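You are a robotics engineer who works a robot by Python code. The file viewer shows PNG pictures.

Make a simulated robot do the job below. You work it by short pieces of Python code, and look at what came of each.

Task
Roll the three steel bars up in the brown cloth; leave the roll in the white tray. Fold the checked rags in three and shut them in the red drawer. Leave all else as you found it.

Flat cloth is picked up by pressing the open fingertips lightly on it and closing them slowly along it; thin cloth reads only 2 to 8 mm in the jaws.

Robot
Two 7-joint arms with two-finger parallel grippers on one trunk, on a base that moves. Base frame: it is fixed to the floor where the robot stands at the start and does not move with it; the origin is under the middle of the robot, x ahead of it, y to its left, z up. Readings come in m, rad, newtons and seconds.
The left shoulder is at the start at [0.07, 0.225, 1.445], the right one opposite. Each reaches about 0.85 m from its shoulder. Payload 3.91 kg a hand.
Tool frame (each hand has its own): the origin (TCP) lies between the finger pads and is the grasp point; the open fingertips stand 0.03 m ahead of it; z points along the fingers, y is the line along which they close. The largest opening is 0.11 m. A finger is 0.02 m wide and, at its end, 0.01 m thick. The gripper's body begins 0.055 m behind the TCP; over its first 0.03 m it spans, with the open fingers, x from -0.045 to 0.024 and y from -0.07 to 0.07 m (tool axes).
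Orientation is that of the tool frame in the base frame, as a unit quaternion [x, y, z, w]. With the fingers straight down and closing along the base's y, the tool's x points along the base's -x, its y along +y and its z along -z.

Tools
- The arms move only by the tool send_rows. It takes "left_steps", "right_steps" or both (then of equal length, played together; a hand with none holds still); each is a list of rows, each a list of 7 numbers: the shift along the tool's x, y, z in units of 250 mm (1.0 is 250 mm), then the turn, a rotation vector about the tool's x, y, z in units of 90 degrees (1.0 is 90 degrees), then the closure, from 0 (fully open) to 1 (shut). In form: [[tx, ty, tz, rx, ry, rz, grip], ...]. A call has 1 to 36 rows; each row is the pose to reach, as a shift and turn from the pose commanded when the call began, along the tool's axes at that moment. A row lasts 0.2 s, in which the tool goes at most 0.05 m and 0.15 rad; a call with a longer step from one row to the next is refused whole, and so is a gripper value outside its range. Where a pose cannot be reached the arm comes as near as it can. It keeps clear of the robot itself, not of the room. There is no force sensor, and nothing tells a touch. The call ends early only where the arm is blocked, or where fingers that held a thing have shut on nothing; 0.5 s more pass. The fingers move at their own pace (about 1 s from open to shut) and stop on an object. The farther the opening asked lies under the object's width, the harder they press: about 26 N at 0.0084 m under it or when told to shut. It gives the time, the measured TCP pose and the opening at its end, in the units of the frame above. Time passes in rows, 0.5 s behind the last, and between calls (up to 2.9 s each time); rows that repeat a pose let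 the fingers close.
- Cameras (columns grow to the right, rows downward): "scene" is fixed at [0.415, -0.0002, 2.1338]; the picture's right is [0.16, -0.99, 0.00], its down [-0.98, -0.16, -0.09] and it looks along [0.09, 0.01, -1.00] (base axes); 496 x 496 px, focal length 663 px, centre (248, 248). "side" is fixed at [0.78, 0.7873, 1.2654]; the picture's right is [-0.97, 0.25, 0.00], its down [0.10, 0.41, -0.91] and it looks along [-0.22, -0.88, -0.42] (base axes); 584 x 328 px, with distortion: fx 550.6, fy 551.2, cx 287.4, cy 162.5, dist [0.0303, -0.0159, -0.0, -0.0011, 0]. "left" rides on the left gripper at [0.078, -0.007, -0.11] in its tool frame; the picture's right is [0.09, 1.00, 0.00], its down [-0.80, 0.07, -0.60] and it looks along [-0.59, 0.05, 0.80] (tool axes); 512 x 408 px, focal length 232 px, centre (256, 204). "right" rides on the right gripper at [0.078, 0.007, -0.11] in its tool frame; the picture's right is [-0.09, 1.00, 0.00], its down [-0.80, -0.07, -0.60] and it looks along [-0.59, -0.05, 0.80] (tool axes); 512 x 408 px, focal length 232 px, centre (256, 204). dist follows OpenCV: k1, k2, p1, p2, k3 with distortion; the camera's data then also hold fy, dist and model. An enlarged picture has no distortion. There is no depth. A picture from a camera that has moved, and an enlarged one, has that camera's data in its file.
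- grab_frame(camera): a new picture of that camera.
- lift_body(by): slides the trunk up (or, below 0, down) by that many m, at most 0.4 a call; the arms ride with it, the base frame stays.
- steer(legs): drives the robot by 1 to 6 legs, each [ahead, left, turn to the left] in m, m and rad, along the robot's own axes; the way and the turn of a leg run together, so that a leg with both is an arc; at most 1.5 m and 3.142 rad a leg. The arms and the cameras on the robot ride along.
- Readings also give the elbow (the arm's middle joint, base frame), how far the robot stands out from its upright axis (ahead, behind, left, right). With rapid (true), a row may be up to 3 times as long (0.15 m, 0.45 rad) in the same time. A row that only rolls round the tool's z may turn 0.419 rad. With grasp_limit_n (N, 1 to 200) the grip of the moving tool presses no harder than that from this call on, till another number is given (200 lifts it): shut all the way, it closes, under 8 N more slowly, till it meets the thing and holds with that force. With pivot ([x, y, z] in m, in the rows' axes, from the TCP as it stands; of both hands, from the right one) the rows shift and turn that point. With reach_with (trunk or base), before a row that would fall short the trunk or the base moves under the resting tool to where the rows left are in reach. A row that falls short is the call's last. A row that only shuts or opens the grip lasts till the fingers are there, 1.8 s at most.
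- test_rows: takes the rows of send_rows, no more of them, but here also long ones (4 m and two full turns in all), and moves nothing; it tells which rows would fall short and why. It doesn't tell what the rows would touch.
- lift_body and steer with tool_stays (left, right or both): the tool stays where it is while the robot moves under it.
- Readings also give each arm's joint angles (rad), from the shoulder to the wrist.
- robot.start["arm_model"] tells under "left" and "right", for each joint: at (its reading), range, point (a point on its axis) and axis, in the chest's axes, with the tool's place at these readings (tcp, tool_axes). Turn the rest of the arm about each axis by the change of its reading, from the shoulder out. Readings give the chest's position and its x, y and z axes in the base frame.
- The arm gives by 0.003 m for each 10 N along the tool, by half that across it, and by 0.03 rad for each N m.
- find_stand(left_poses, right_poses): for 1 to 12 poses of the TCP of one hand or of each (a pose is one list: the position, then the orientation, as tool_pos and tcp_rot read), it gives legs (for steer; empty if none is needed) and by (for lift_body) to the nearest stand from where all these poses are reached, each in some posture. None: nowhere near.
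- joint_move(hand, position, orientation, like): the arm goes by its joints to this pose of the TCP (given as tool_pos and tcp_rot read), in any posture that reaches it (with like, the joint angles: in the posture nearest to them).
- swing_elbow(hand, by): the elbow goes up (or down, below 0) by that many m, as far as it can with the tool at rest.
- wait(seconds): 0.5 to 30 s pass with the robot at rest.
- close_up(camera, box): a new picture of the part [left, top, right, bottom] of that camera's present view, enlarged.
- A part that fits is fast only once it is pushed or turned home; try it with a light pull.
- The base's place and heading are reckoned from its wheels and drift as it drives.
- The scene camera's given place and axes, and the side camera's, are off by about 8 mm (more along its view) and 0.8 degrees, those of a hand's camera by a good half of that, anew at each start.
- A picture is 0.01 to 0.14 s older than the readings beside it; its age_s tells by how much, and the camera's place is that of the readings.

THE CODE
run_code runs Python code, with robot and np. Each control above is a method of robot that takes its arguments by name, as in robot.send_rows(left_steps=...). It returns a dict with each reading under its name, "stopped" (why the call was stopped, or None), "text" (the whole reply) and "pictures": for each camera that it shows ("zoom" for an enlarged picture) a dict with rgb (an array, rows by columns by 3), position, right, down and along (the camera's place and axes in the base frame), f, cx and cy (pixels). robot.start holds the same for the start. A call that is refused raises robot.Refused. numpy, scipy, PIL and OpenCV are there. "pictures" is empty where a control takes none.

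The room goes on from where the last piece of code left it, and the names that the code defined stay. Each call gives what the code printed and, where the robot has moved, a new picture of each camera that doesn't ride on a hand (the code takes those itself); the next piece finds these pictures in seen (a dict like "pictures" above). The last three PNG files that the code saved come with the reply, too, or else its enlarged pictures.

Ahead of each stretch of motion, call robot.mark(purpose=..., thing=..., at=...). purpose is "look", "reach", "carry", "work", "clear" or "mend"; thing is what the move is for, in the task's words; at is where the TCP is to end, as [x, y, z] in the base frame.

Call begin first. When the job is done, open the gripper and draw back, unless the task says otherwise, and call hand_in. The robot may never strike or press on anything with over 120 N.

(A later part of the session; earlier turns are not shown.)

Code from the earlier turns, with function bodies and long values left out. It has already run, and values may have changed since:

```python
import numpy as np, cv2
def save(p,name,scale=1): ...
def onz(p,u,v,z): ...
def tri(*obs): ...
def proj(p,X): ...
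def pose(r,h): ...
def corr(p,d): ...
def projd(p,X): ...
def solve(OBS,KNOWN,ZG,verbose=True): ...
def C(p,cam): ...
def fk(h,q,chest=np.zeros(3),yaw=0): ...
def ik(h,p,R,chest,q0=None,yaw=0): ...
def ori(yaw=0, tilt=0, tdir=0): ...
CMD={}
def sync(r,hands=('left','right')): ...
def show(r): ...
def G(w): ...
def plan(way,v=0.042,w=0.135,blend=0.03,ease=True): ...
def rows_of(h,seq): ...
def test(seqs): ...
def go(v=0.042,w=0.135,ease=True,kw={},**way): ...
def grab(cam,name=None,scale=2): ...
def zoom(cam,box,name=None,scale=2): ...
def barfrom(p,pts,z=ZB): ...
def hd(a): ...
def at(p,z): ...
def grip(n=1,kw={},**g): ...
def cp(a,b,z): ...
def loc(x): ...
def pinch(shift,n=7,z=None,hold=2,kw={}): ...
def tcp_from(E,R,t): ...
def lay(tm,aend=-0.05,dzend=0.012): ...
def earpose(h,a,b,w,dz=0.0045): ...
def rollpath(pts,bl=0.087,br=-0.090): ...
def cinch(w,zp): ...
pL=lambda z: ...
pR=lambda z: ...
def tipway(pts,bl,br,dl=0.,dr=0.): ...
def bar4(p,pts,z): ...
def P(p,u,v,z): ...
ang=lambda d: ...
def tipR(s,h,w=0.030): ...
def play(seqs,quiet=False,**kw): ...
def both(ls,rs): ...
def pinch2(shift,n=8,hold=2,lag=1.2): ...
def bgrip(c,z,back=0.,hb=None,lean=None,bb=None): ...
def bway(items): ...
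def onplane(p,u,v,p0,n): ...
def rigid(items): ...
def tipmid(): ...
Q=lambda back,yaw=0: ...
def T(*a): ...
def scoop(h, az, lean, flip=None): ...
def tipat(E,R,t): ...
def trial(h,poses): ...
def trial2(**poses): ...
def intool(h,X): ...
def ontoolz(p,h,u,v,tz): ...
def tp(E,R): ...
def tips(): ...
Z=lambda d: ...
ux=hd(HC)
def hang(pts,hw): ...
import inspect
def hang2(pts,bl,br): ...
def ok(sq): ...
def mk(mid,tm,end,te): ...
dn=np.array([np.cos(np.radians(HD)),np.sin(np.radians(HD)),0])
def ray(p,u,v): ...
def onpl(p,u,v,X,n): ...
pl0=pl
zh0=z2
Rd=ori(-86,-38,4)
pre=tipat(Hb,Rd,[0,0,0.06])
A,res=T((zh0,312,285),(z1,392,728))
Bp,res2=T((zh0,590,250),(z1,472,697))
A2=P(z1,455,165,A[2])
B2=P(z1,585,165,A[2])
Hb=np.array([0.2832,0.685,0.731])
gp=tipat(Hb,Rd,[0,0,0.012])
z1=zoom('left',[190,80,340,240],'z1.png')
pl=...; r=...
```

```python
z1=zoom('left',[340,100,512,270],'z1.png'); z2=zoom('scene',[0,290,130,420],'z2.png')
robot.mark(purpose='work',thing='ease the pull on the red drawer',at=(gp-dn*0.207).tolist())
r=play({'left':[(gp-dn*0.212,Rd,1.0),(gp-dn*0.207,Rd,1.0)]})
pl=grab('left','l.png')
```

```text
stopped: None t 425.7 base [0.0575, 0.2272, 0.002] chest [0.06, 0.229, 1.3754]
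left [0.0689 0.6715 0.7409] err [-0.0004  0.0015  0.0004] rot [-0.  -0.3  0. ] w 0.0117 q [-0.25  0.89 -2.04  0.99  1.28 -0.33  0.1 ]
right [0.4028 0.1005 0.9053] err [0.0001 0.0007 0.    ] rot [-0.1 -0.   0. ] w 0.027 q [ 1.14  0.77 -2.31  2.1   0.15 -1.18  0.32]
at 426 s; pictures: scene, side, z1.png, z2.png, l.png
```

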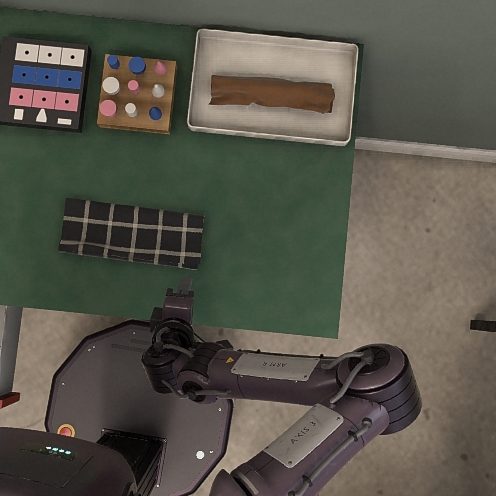

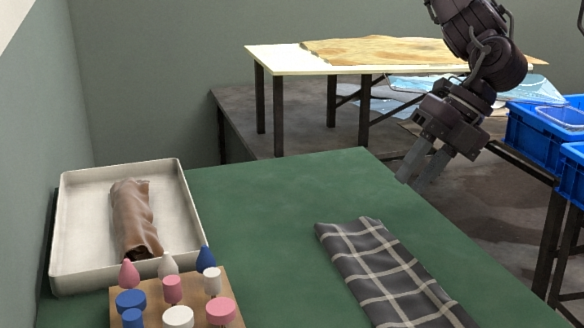

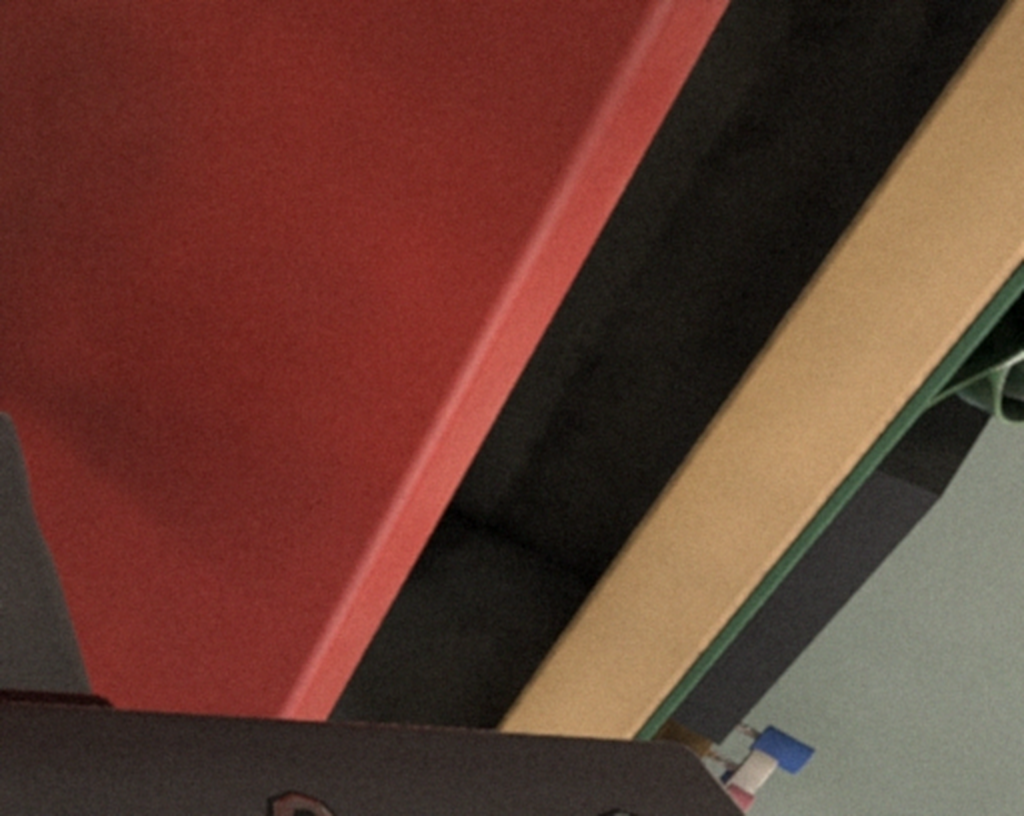

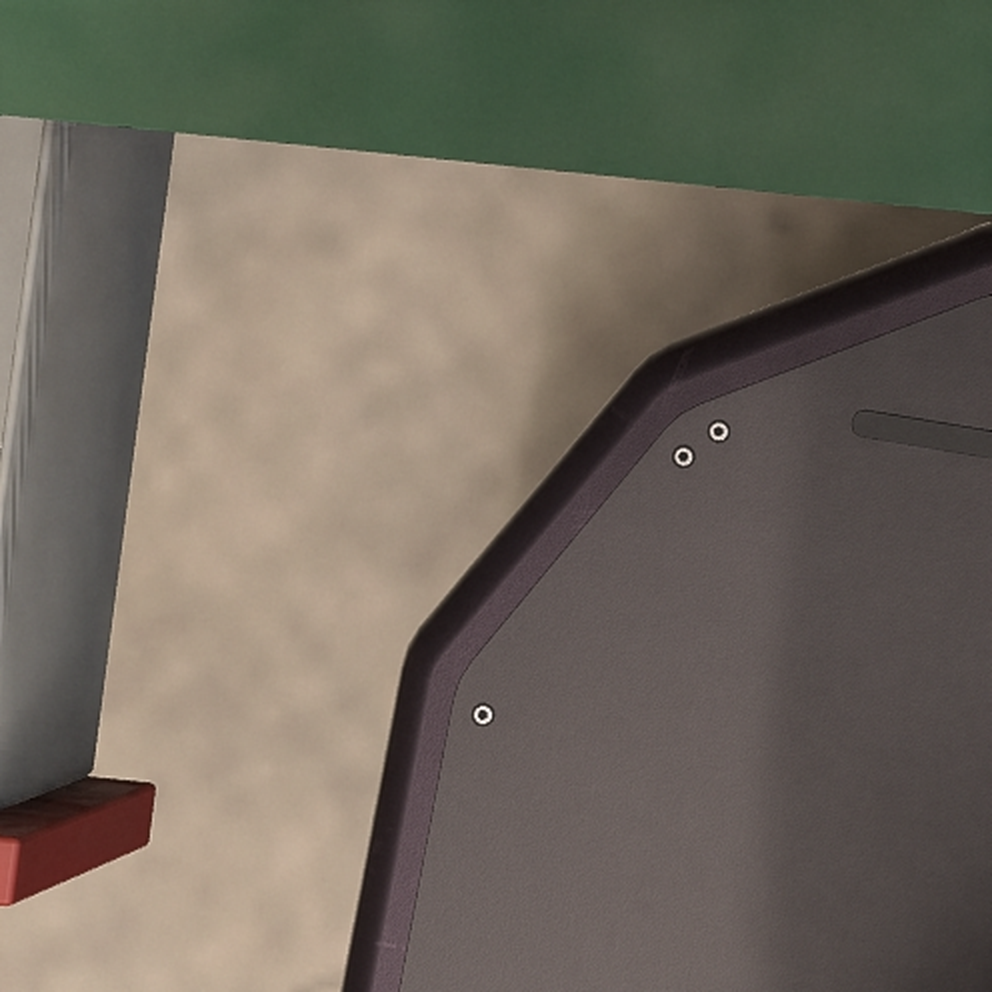

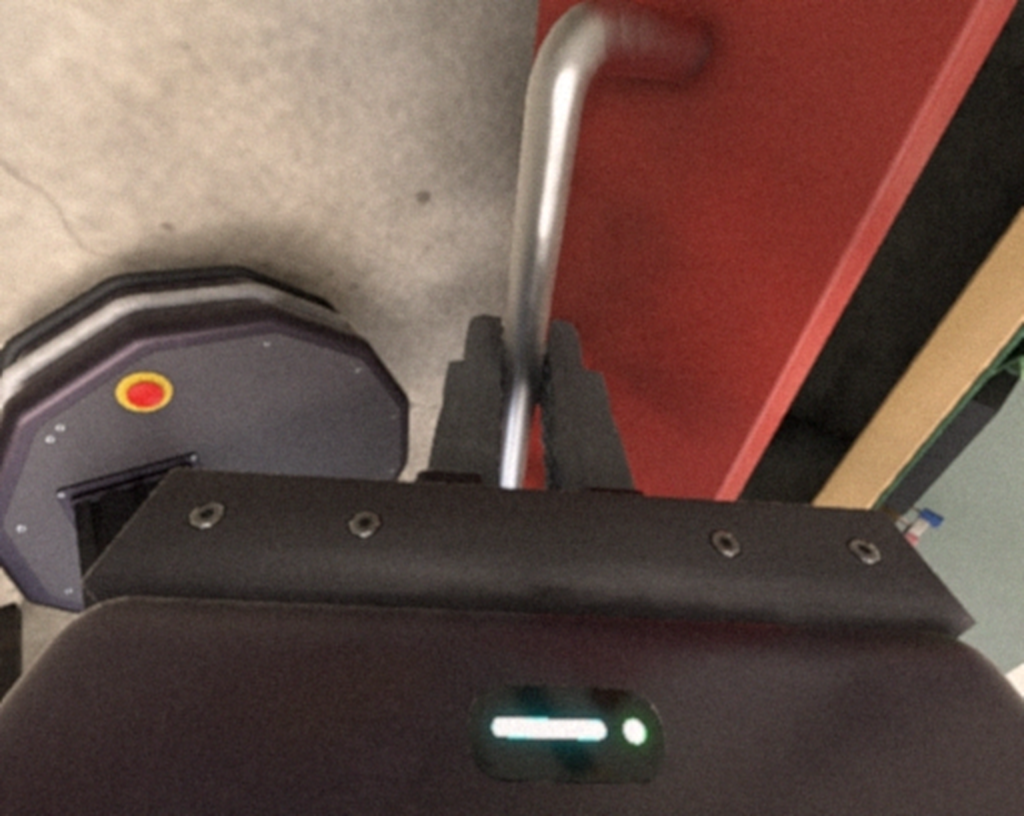

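```python
g0=CMD['left'][0].copy()
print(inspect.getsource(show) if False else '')
Rm=ori(-86,-12,4)
way={'left':[(g0,Rd,G(0.032)),(g0+Rd.apply([0,0,-0.05]),Rd,G(0.034)),(np.array([0.08,0.665,0.88]),ori(-86,-25,4),G(0.04)),(np.array([0.19,0.66,0.93]),Rm,G(0.04))]}
sq=plan(way,v=[0.002,0.025,0.04,0.04]); sq['left']=[(g0,Rd,G(0.032))]+sq['left'][1:]
sq['left']=[(p,R,min(g,G(0.032))) for p,R,g in sq['left']]
print(ok(sq))
if ok(sq).startswith('ok'):
    robot.mark(purpose='clear',thing='handle of the red drawer',at=way['left'][-1][0].tolist())
    r=play(sq); pl=grab('left','l.png')
```

```text
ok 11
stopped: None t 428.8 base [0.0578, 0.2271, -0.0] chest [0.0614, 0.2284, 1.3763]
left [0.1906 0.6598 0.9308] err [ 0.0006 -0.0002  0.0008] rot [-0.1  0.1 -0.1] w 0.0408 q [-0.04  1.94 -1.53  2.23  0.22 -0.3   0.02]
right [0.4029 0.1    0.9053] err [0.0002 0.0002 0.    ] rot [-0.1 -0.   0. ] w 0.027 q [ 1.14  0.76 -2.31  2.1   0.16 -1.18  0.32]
at 429 s; pictures: scene, side, l.png
```

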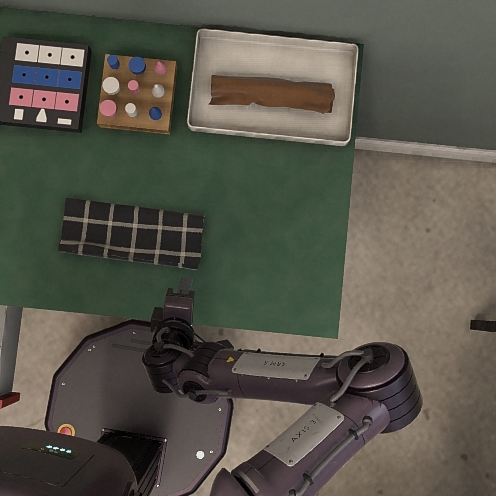

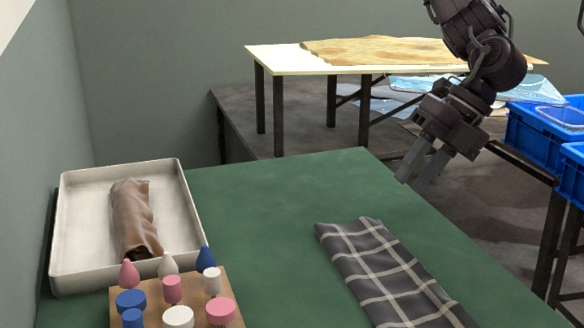

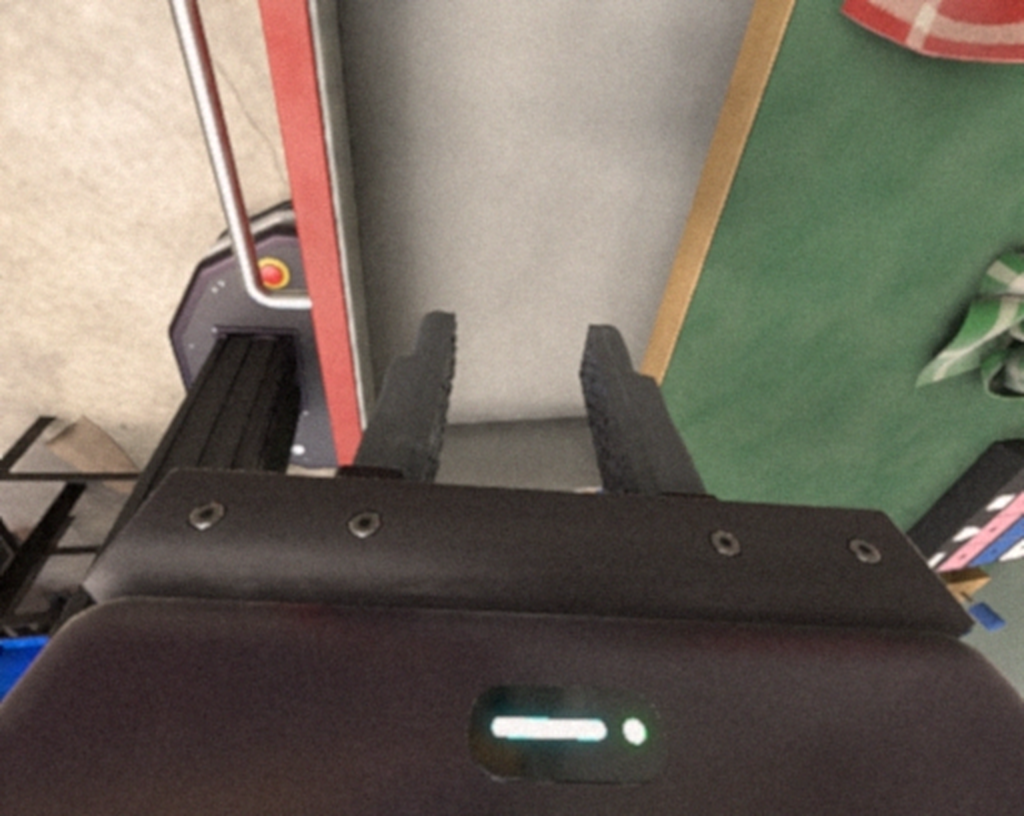

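```python
dl=np.array([-dn[1],dn[0],0]); DO=np.array([0.3118,0.687,0])   # table edge at the drawer's middle
def dloc(X): X=np.array(X)-DO; return np.array([X@dn,X@dl,X[2]]).round(4)
print('edge',dloc(P(pl,797,0,0.82)),dloc(P(pl,662,385,0.82)))
print('wood low',dloc(P(pl,757,0,0.79)),dloc(P(pl,642,372,0.79)))
for zz in (0.78,0.787): print('front top',zz,[dloc(P(pl,u,v,zz)) for u,v in ((258,0),(335,465),(305,0),(362,440),(318,0))])
for zz in (0.68,0.69,0.70): print('floor',zz,[dloc(P(pl,u,v,zz)) for u,v in ((340,0),(373,380),(450,425),(585,417))])
print('handle',dloc(P(pl,255,290,0.731)),dloc(P(pl,183,0,0.731)))
z2=zoom('scene',[0,290,130,420],'z2.png')
for zz in (0.675,0.68): print('scene low',dloc(P(z2,174,133,zz)),dloc(P(z2,92,772,zz)),dloc(P(z2,152,785,zz)),dloc(P(z2,148,843,zz)))
for zz in (0.77,0.787): print('scene top',dloc(P(z2,50,122,zz)),dloc(P(z2,15,840,zz)),dloc(P(z2,10,903,zz)))
print('wall top',dloc(P(pl,590,490,0.77)))
# trunk column at the base
print('col',P(pl,218,332,0.3),P(pl,297,335,0.3),P(pl,272,273,0.3))
z1=zoom('left',[100,120,350,270],'z1.png')
```

```text
edge [0.0008 0.0825 0.82  ] [-0.0013 -0.0965  0.82  ]
wood low [0.0033 0.0845 0.79  ] [ 0.0018 -0.1064  0.79  ]
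front top 0.78 [array([-0.2009,  0.0645,  0.78  ]), array([-0.2057, -0.1798,  0.78  ]), array([-0.1838,  0.0662,  0.78  ]), array([-0.1856, -0.1588,  0.78  ]), array([-0.1791,  0.0667,  0.78  ])]
front top 0.787 [array([-0.1995,  0.0642,  0.787 ]), array([-0.2042, -0.1733,  0.787 ]), array([-0.183 ,  0.0659,  0.787 ]), array([-0.1847, -0.1528,  0.787 ]), array([-0.1783,  0.0663,  0.787 ])]
floor 0.68 [array([-0.178 ,  0.0726,  0.68  ]), array([-0.1827, -0.1768,  0.68  ]), array([-0.1159, -0.2325,  0.68  ]), array([ 0.023 , -0.2331,  0.68  ])]
floor 0.69 [array([-0.1773,  0.0721,  0.69  ]), array([-0.1819, -0.1702,  0.69  ]), array([-0.117 , -0.2243,  0.69  ]), array([ 0.0179, -0.2248,  0.69  ])]
floor 0.7 [array([-0.1766,  0.0716,  0.7   ]), array([-0.181 , -0.1636,  0.7   ]), array([-0.1181, -0.2161,  0.7   ]), array([ 0.0129, -0.2166,  0.7   ])]
handle [-0.2426 -0.0729  0.731 ] [-0.2415  0.0632  0.731 ]
scene low [-0.0083 -0.2286  0.675 ] [-0.1879 -0.2269  0.675 ] [-0.1899 -0.2441  0.675 ] [-0.206  -0.2449  0.675 ]
scene low [-0.0081 -0.2302  0.68  ] [-0.187  -0.2286  0.68  ] [-0.1891 -0.2456  0.68  ] [-0.2051 -0.2464  0.68  ]
scene top [-0.0044 -0.2263  0.77  ] [-0.1913 -0.2398  0.77  ] [-0.2076 -0.2405  0.77  ]
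scene top [-0.0037 -0.2322  0.787 ] [-0.1882 -0.2456  0.787 ] [-0.2043 -0.2462  0.787 ]
wall top [-0.0015 -0.2428  0.77  ]
col [-0.1046  0.3308  0.3   ] [0.0098 0.3308 0.3   ] [-0.0138  0.4336  0.3   ]
at 429 s; pictures: z2.png, z1.png
```

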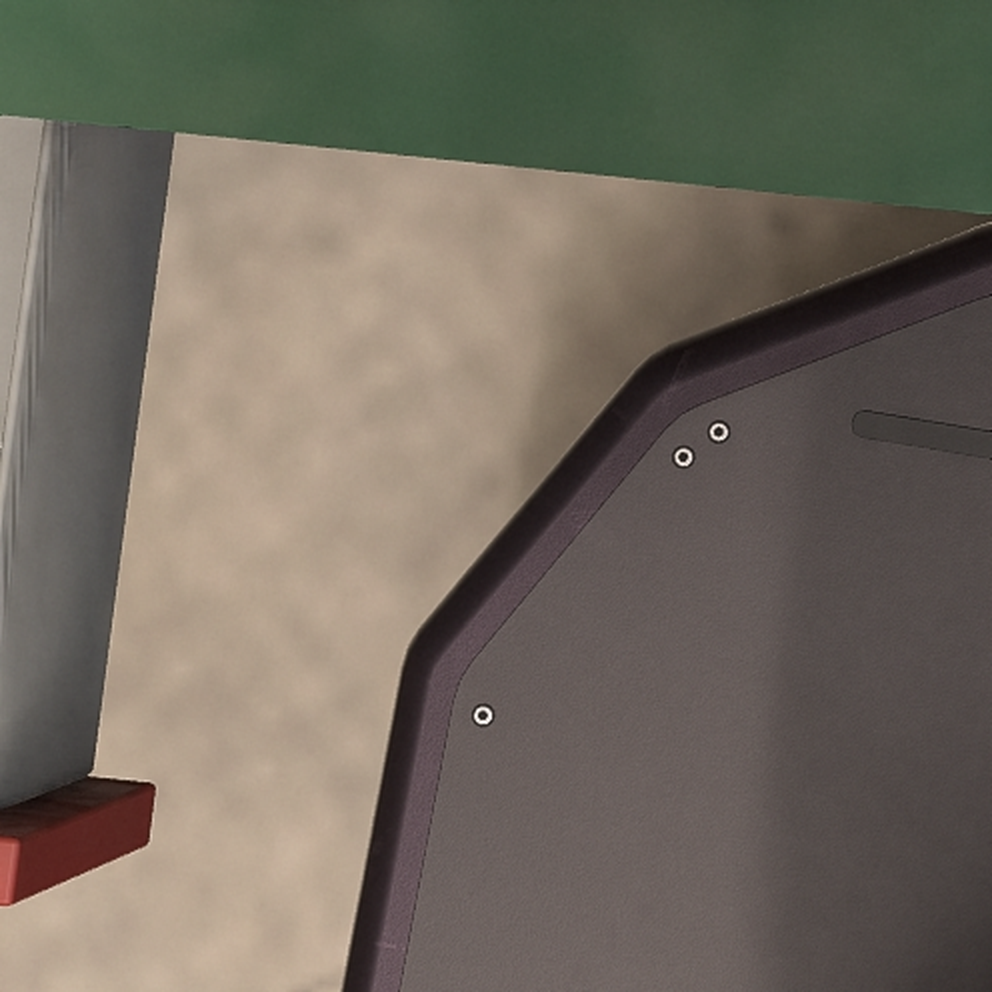

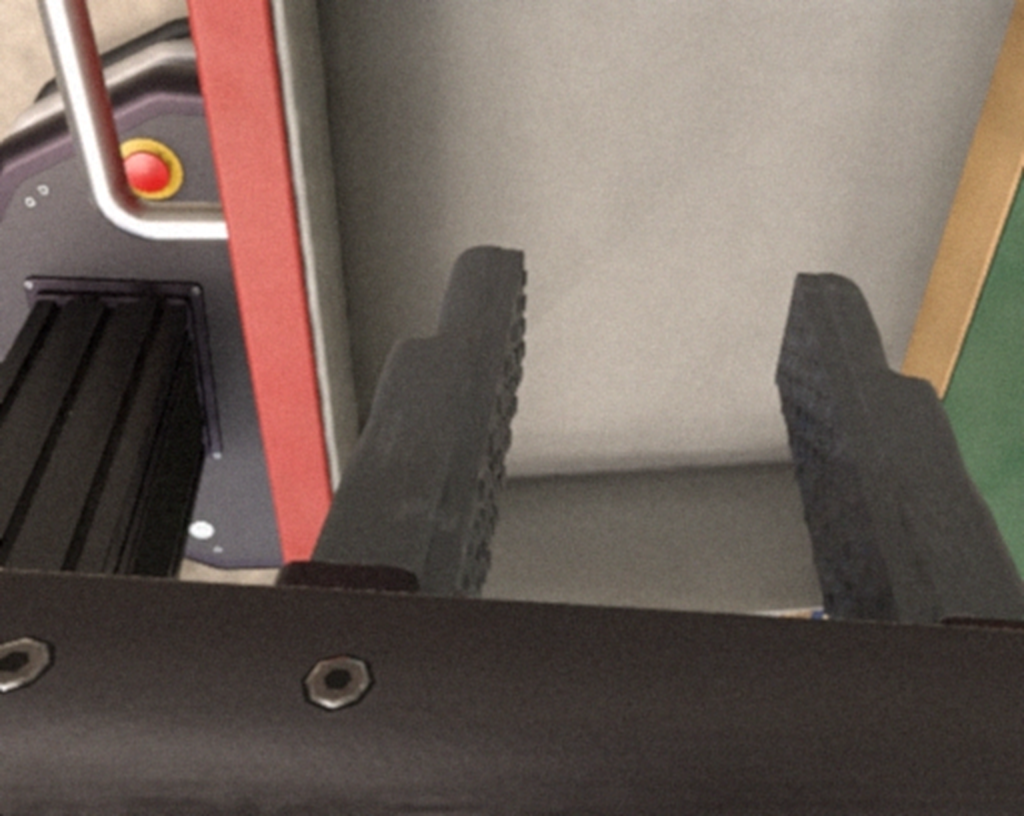

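```python
g=G(0.035)
w2=hang2([((-0.056,-0.058),0.035,-5,g)],0.112,-0.107)
way={'left':[(np.array([0.38,0.45,0.93]),ori(-87.5,-8,2.5),g)]+w2['left'],'right':[(cp(-0.08,-0.112,0.90),ori(92.5,-14,2.5),g)]+w2['right']}
sq=plan(way,v=[0.045,0.035]); print(ok(sq))
if ok(sq).startswith('ok'):
    robot.mark(purpose='reach',thing='folded black rag',at=way['left'][-1][0].tolist())
    r=play(sq); pl=grab('left','l.png'); pr=grab('right','r.png')
```

```text
ok 13
stopped: None t 432.5 base [0.0578, 0.2272, -0.0] chest [0.064, 0.2269, 1.3753]
left [0.4567 0.3345 0.8858] err [ 0.0002 -0.0008 -0.0001] rot [ 0.1 -0.   0. ] w 0.0348 q [ 0.76  0.58 -1.3   1.65 -1.32 -0.74  0.92]
right [0.465  0.1169 0.8858] err [ 0.0009  0.0004 -0.0001] rot [ 0.1 -0.2 -0.1] w 0.0359 q [ 0.82  0.59 -1.36  1.64 -1.27 -0.69  0.82]
at 433 s; pictures: scene, side, l.png, r.png
```

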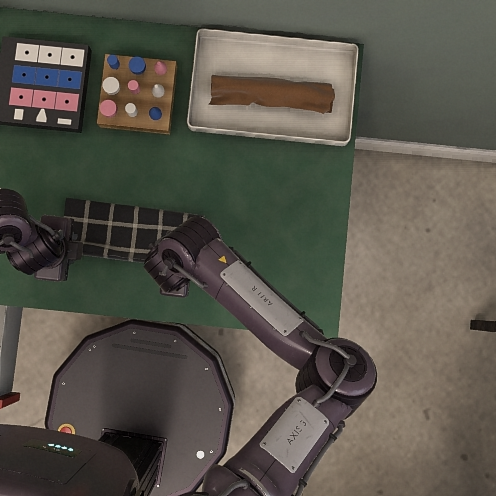

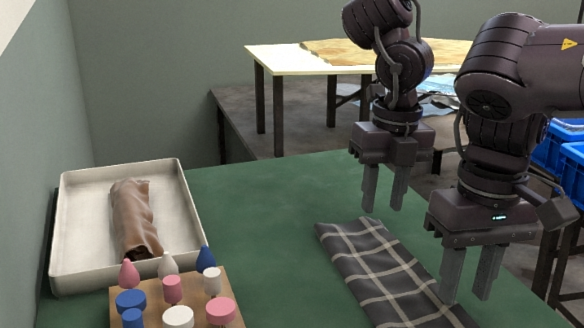

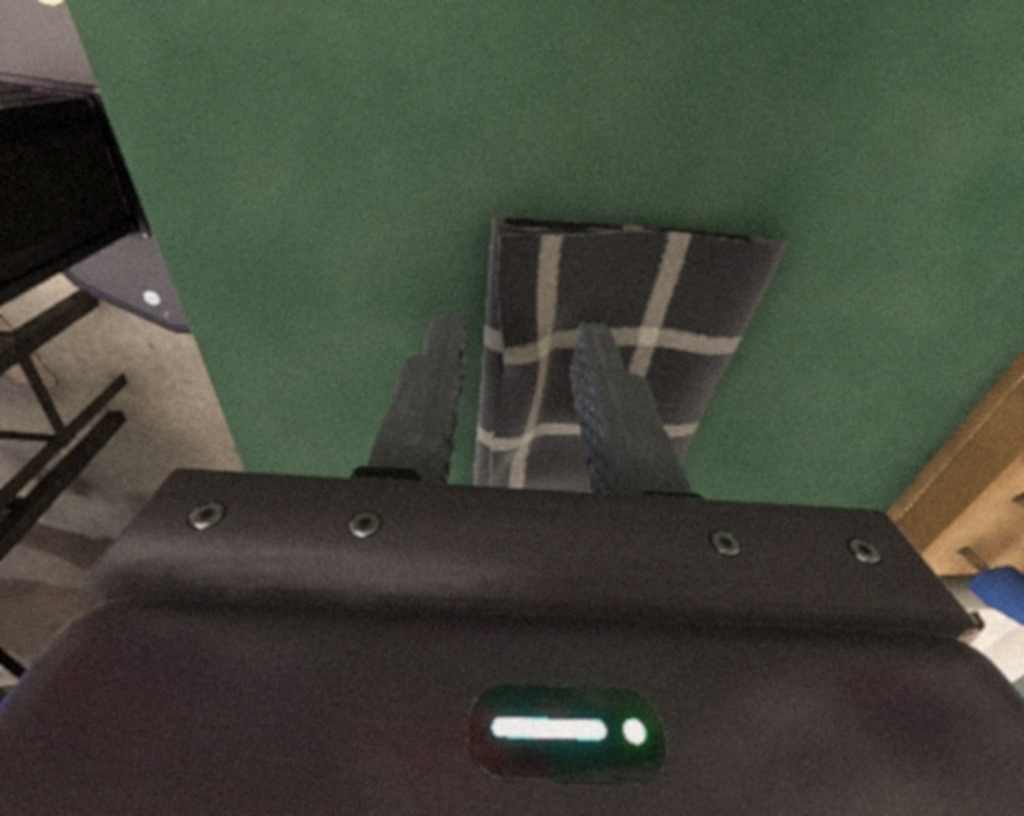

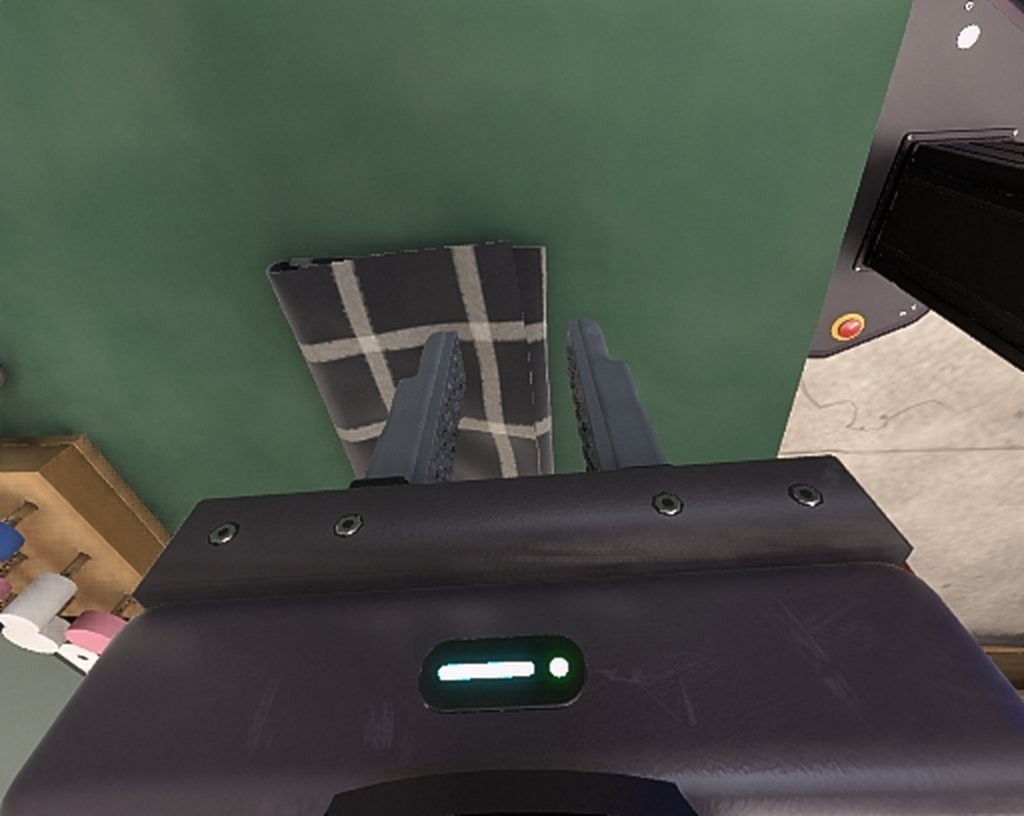

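```python
for n,p,pts in (('L',pl,[(494,218),(487,290),(502,290),(784,243)]),('R',pr,[(545,247),(547,310),(522,310),(268,270)])):
    for u,v in pts: print(n,(u,v),loc(P(p,u,v,0.826)).round(4))
print({h:loc(x) for h,x in tips().items()})
z1=zoom('left',[220,95,340,200],'z1.png'); z2=zoom('right',[190,105,310,210],'z2.png')
```

```text
L (494, 218) [-0.0651  0.142   0.826 ]
L (487, 290) [-0.066   0.1166  0.826 ]
L (502, 290) [-0.0605  0.1169  0.826 ]
L (784, 243) [0.0409 0.1402 0.826 ]
R (545, 247) [-0.0684 -0.1319  0.826 ]
R (547, 310) [-0.0679 -0.1073  0.826 ]
R (522, 310) [-0.058  -0.1078  0.826 ]
R (268, 270) [ 0.0403 -0.1303  0.826 ]
{'left': array([-0.056,  0.112,  0.856]), 'right': array([-0.058, -0.107,  0.856])}
at 433 s; pictures: z1.png, z2.png
```

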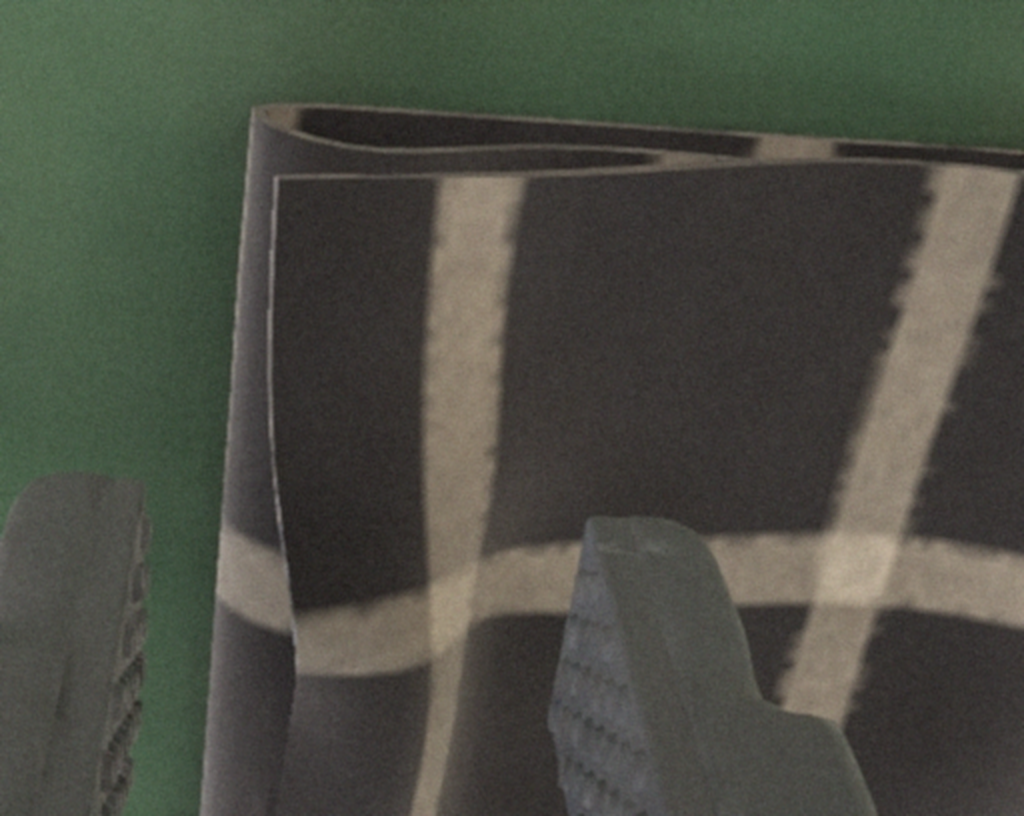

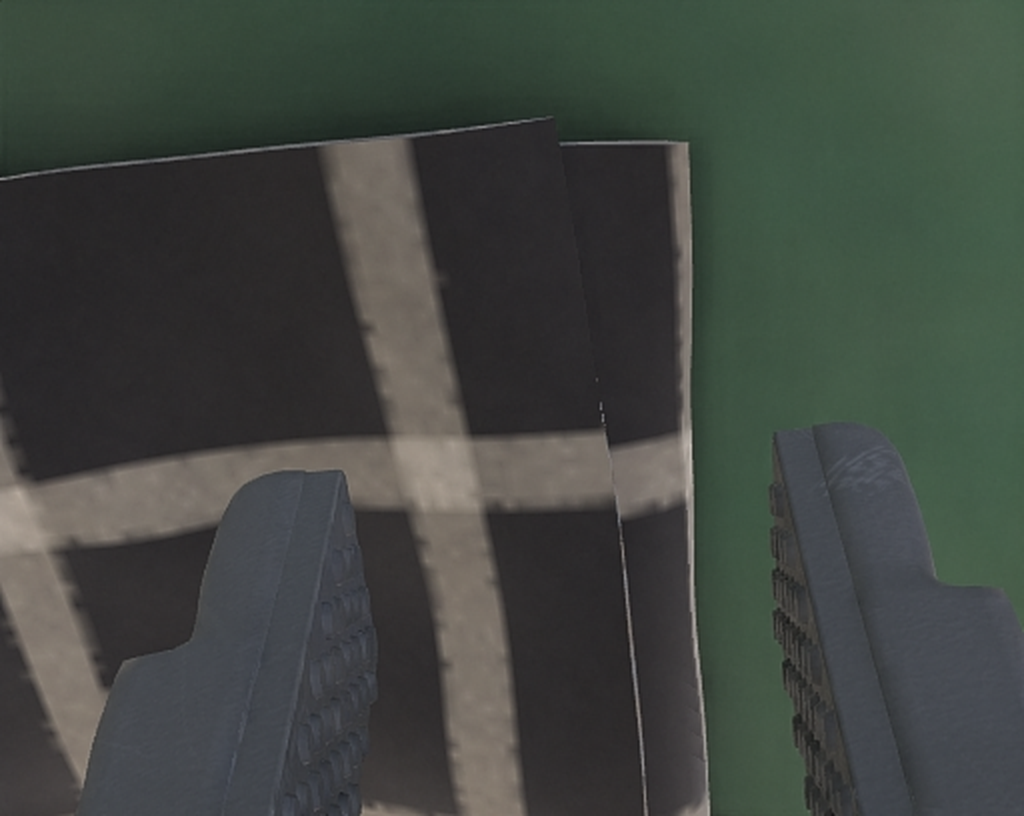

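```python
g=G(0.035)
way=hang2([((-0.054,-0.056),dz,-5,g) for dz in (0.026,0.014,0.005,0.0005)],0.113,-0.107)
robot.mark(purpose='reach',thing='folded black rag',at=way['left'][-1][0].tolist())
r=play(way)
r=pinch2({'left':ux*0.014,'right':ux*0.014},n=8,hold=2)
z1=zoom('left',[200,95,340,215],'z1.png'); z2=zoom('right',[180,105,320,225],'z2.png'); z3=zoom('side',[300,190,520,328],'z3.png')
```

```text
stopped: None t 433.7 base [0.0578, 0.2272, -0.0] chest [0.0635, 0.2269, 1.3754]
left [0.4586 0.3355 0.8523] err [ 0.0001 -0.0009  0.0009] rot [ 0.1 -0.   0. ] w 0.0348 q [ 0.73  0.56 -1.34  1.56 -1.18 -0.75  0.8 ]
right [0.4669 0.1165 0.8519] err [ 0.0008 -0.      0.0005] rot [-0.   0.1 -0.1] w 0.0359 q [ 0.78  0.56 -1.4   1.54 -1.15 -0.7   0.71]
stopped: None t 436.4 base [0.0578, 0.2272, -0.0] chest [0.0611, 0.227, 1.3754]
left [0.4712 0.3365 0.8526] err [-0.0013 -0.0005  0.0012] rot [ 0.1  0.3 -0.1] w 0.0082 q [ 0.74  0.54 -1.33  1.51 -1.18 -0.72  0.76]
right [0.4772 0.1179 0.8536] err [-0.0029  0.0007  0.0022] rot [0.3 0.1 0.4] w 0.0078 q [ 0.8   0.54 -1.39  1.5  -1.15 -0.67  0.68]
at 436 s; pictures: scene, side, z1.png, z2.png, z3.png
```

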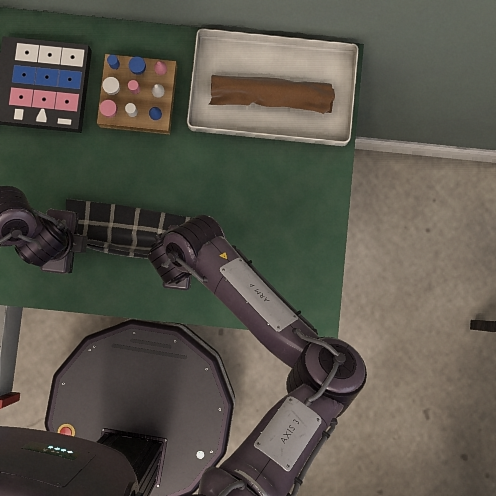

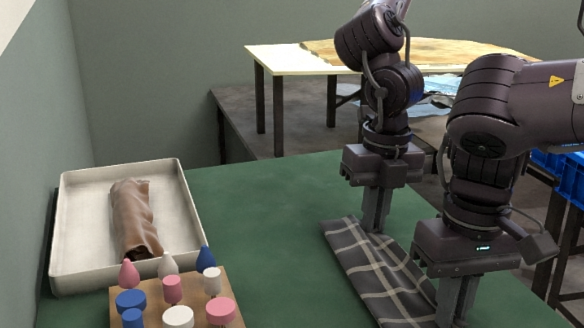

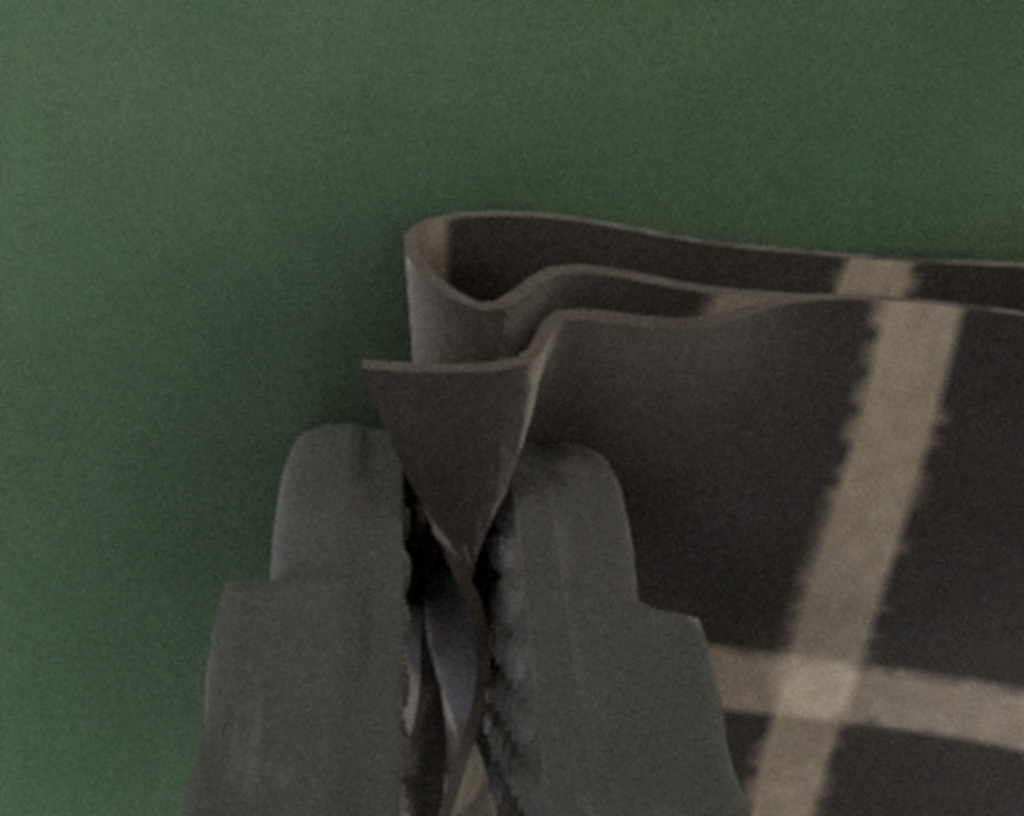

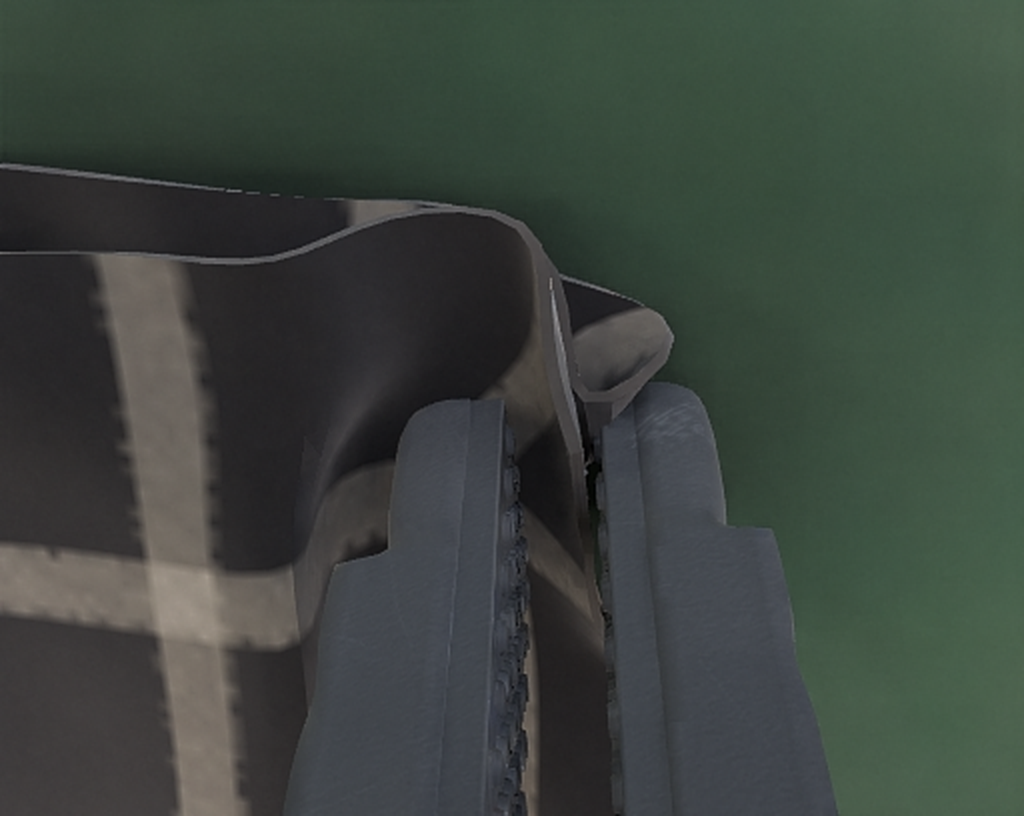

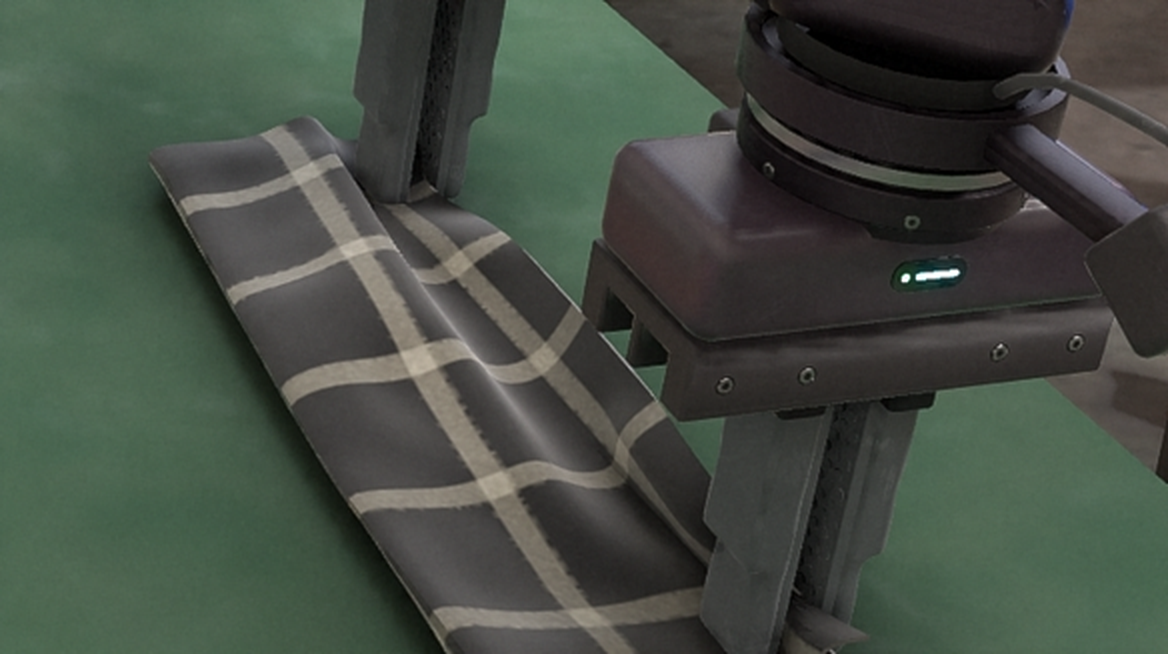

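```python
z1=zoom('side',[350,205,410,250],'z1.png'); z2=zoom('right',[220,130,300,240],'z2.png'); z3=zoom('scene',[50,180,220,290],'z3.png')
```

```text
at 436 s; pictures: z1.png, z2.png, z3.png
```

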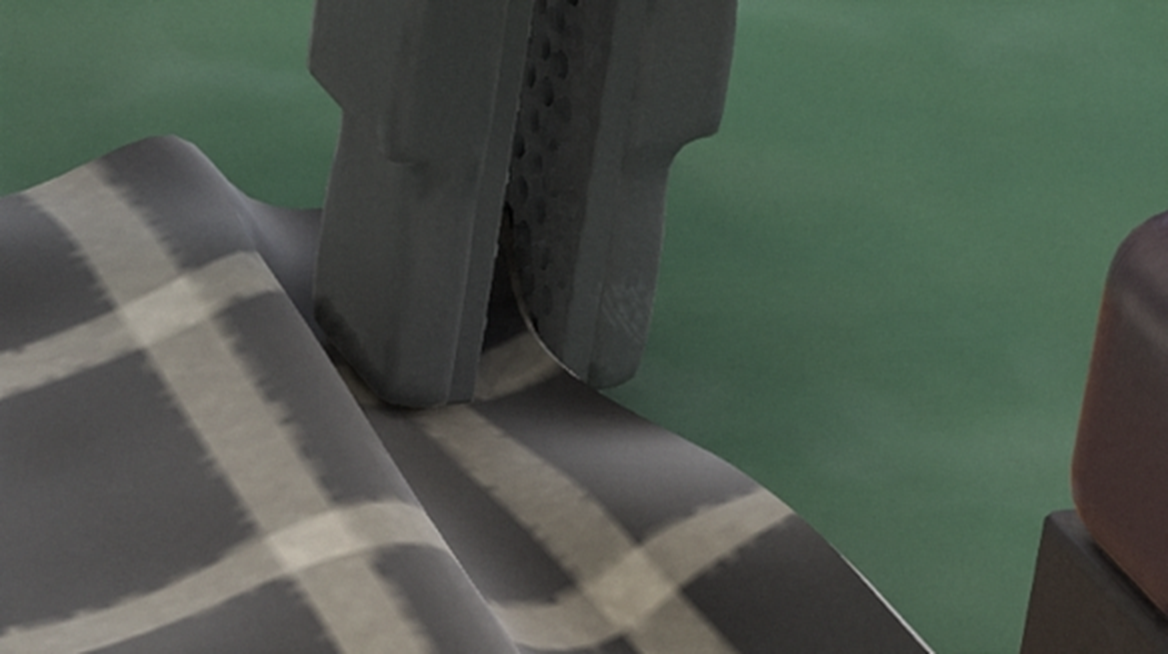

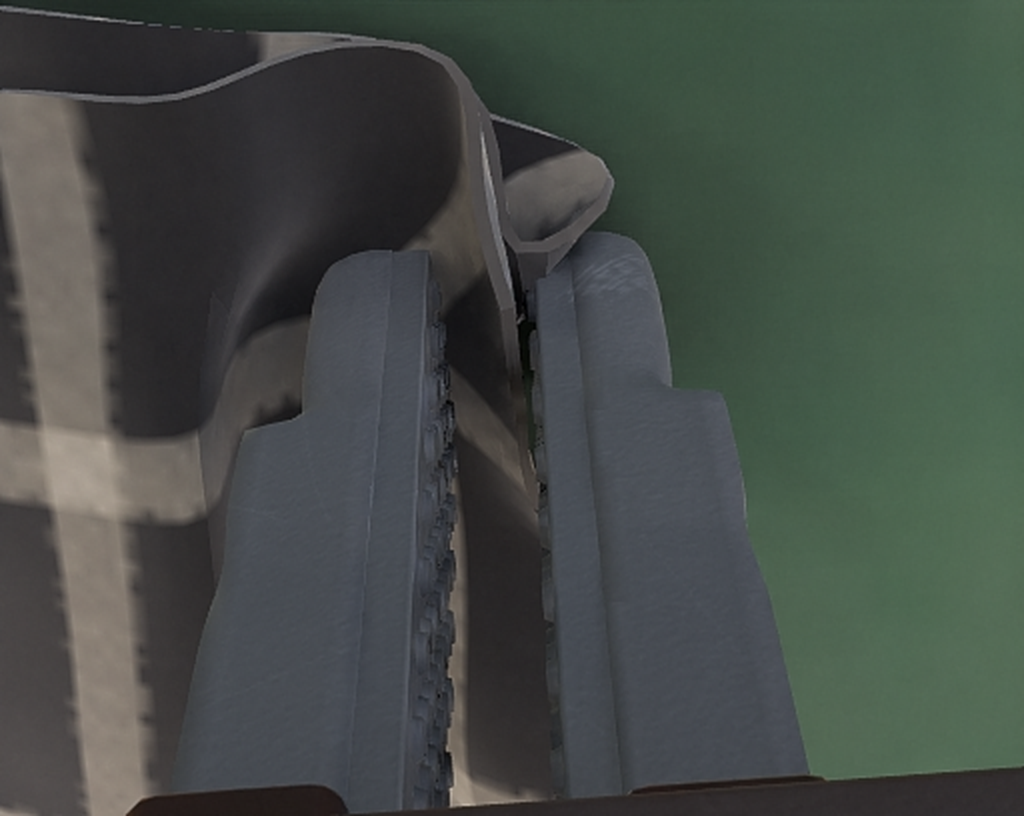

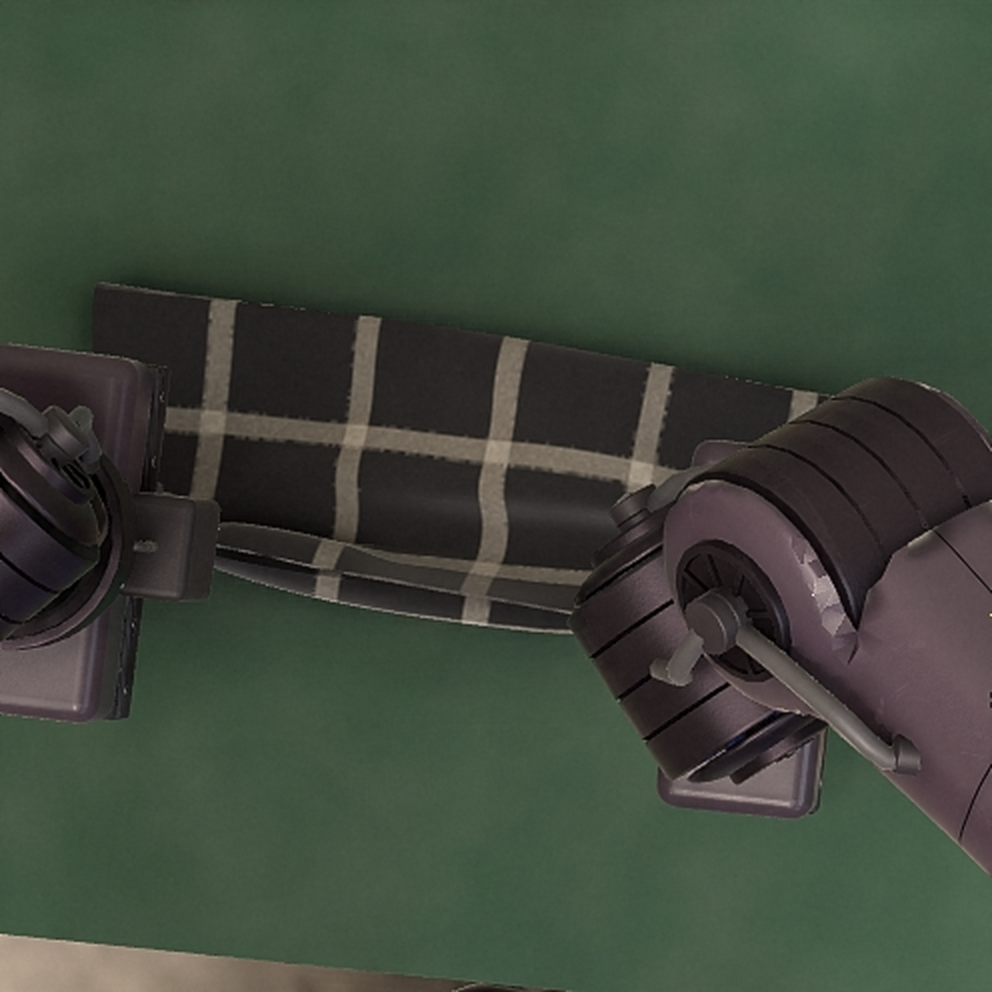

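```python
way=hang2([((-0.039,-0.042),0.012,-5,None),((-0.028,-0.030),0.042,-3,None)],0.113,-0.107)
robot.mark(purpose='carry',thing='folded black rag',at=way['left'][-1][0].tolist())
r=go(v=[0.008,0.015],**way)
z1=zoom('left',[200,95,340,215],'z1.png'); z2=zoom('right',[180,105,320,225],'z2.png'); z3=zoom('side',[300,170,520,328],'z3.png')
```

```text
stopped: None t 438.0 base [0.0579, 0.2272, -0.0] chest [0.0646, 0.227, 1.375]
left [0.4864 0.337  0.8936] err [ 0.0009 -0.0006  0.0006] rot [ 0.2  0.2 -0.2] w 0.0077 q [ 0.86  0.54 -1.33  1.55 -1.34 -0.63  0.9 ]
right [0.4938 0.1177 0.8931] err [ 0.0007 -0.      0.0001] rot [ 0.2  0.2 -0.1] w 0.0031 q [ 0.86  0.53 -1.32  1.52 -1.33 -0.62  0.78]
at 438 s; pictures: scene, side, z1.png, z2.png, z3.png
```

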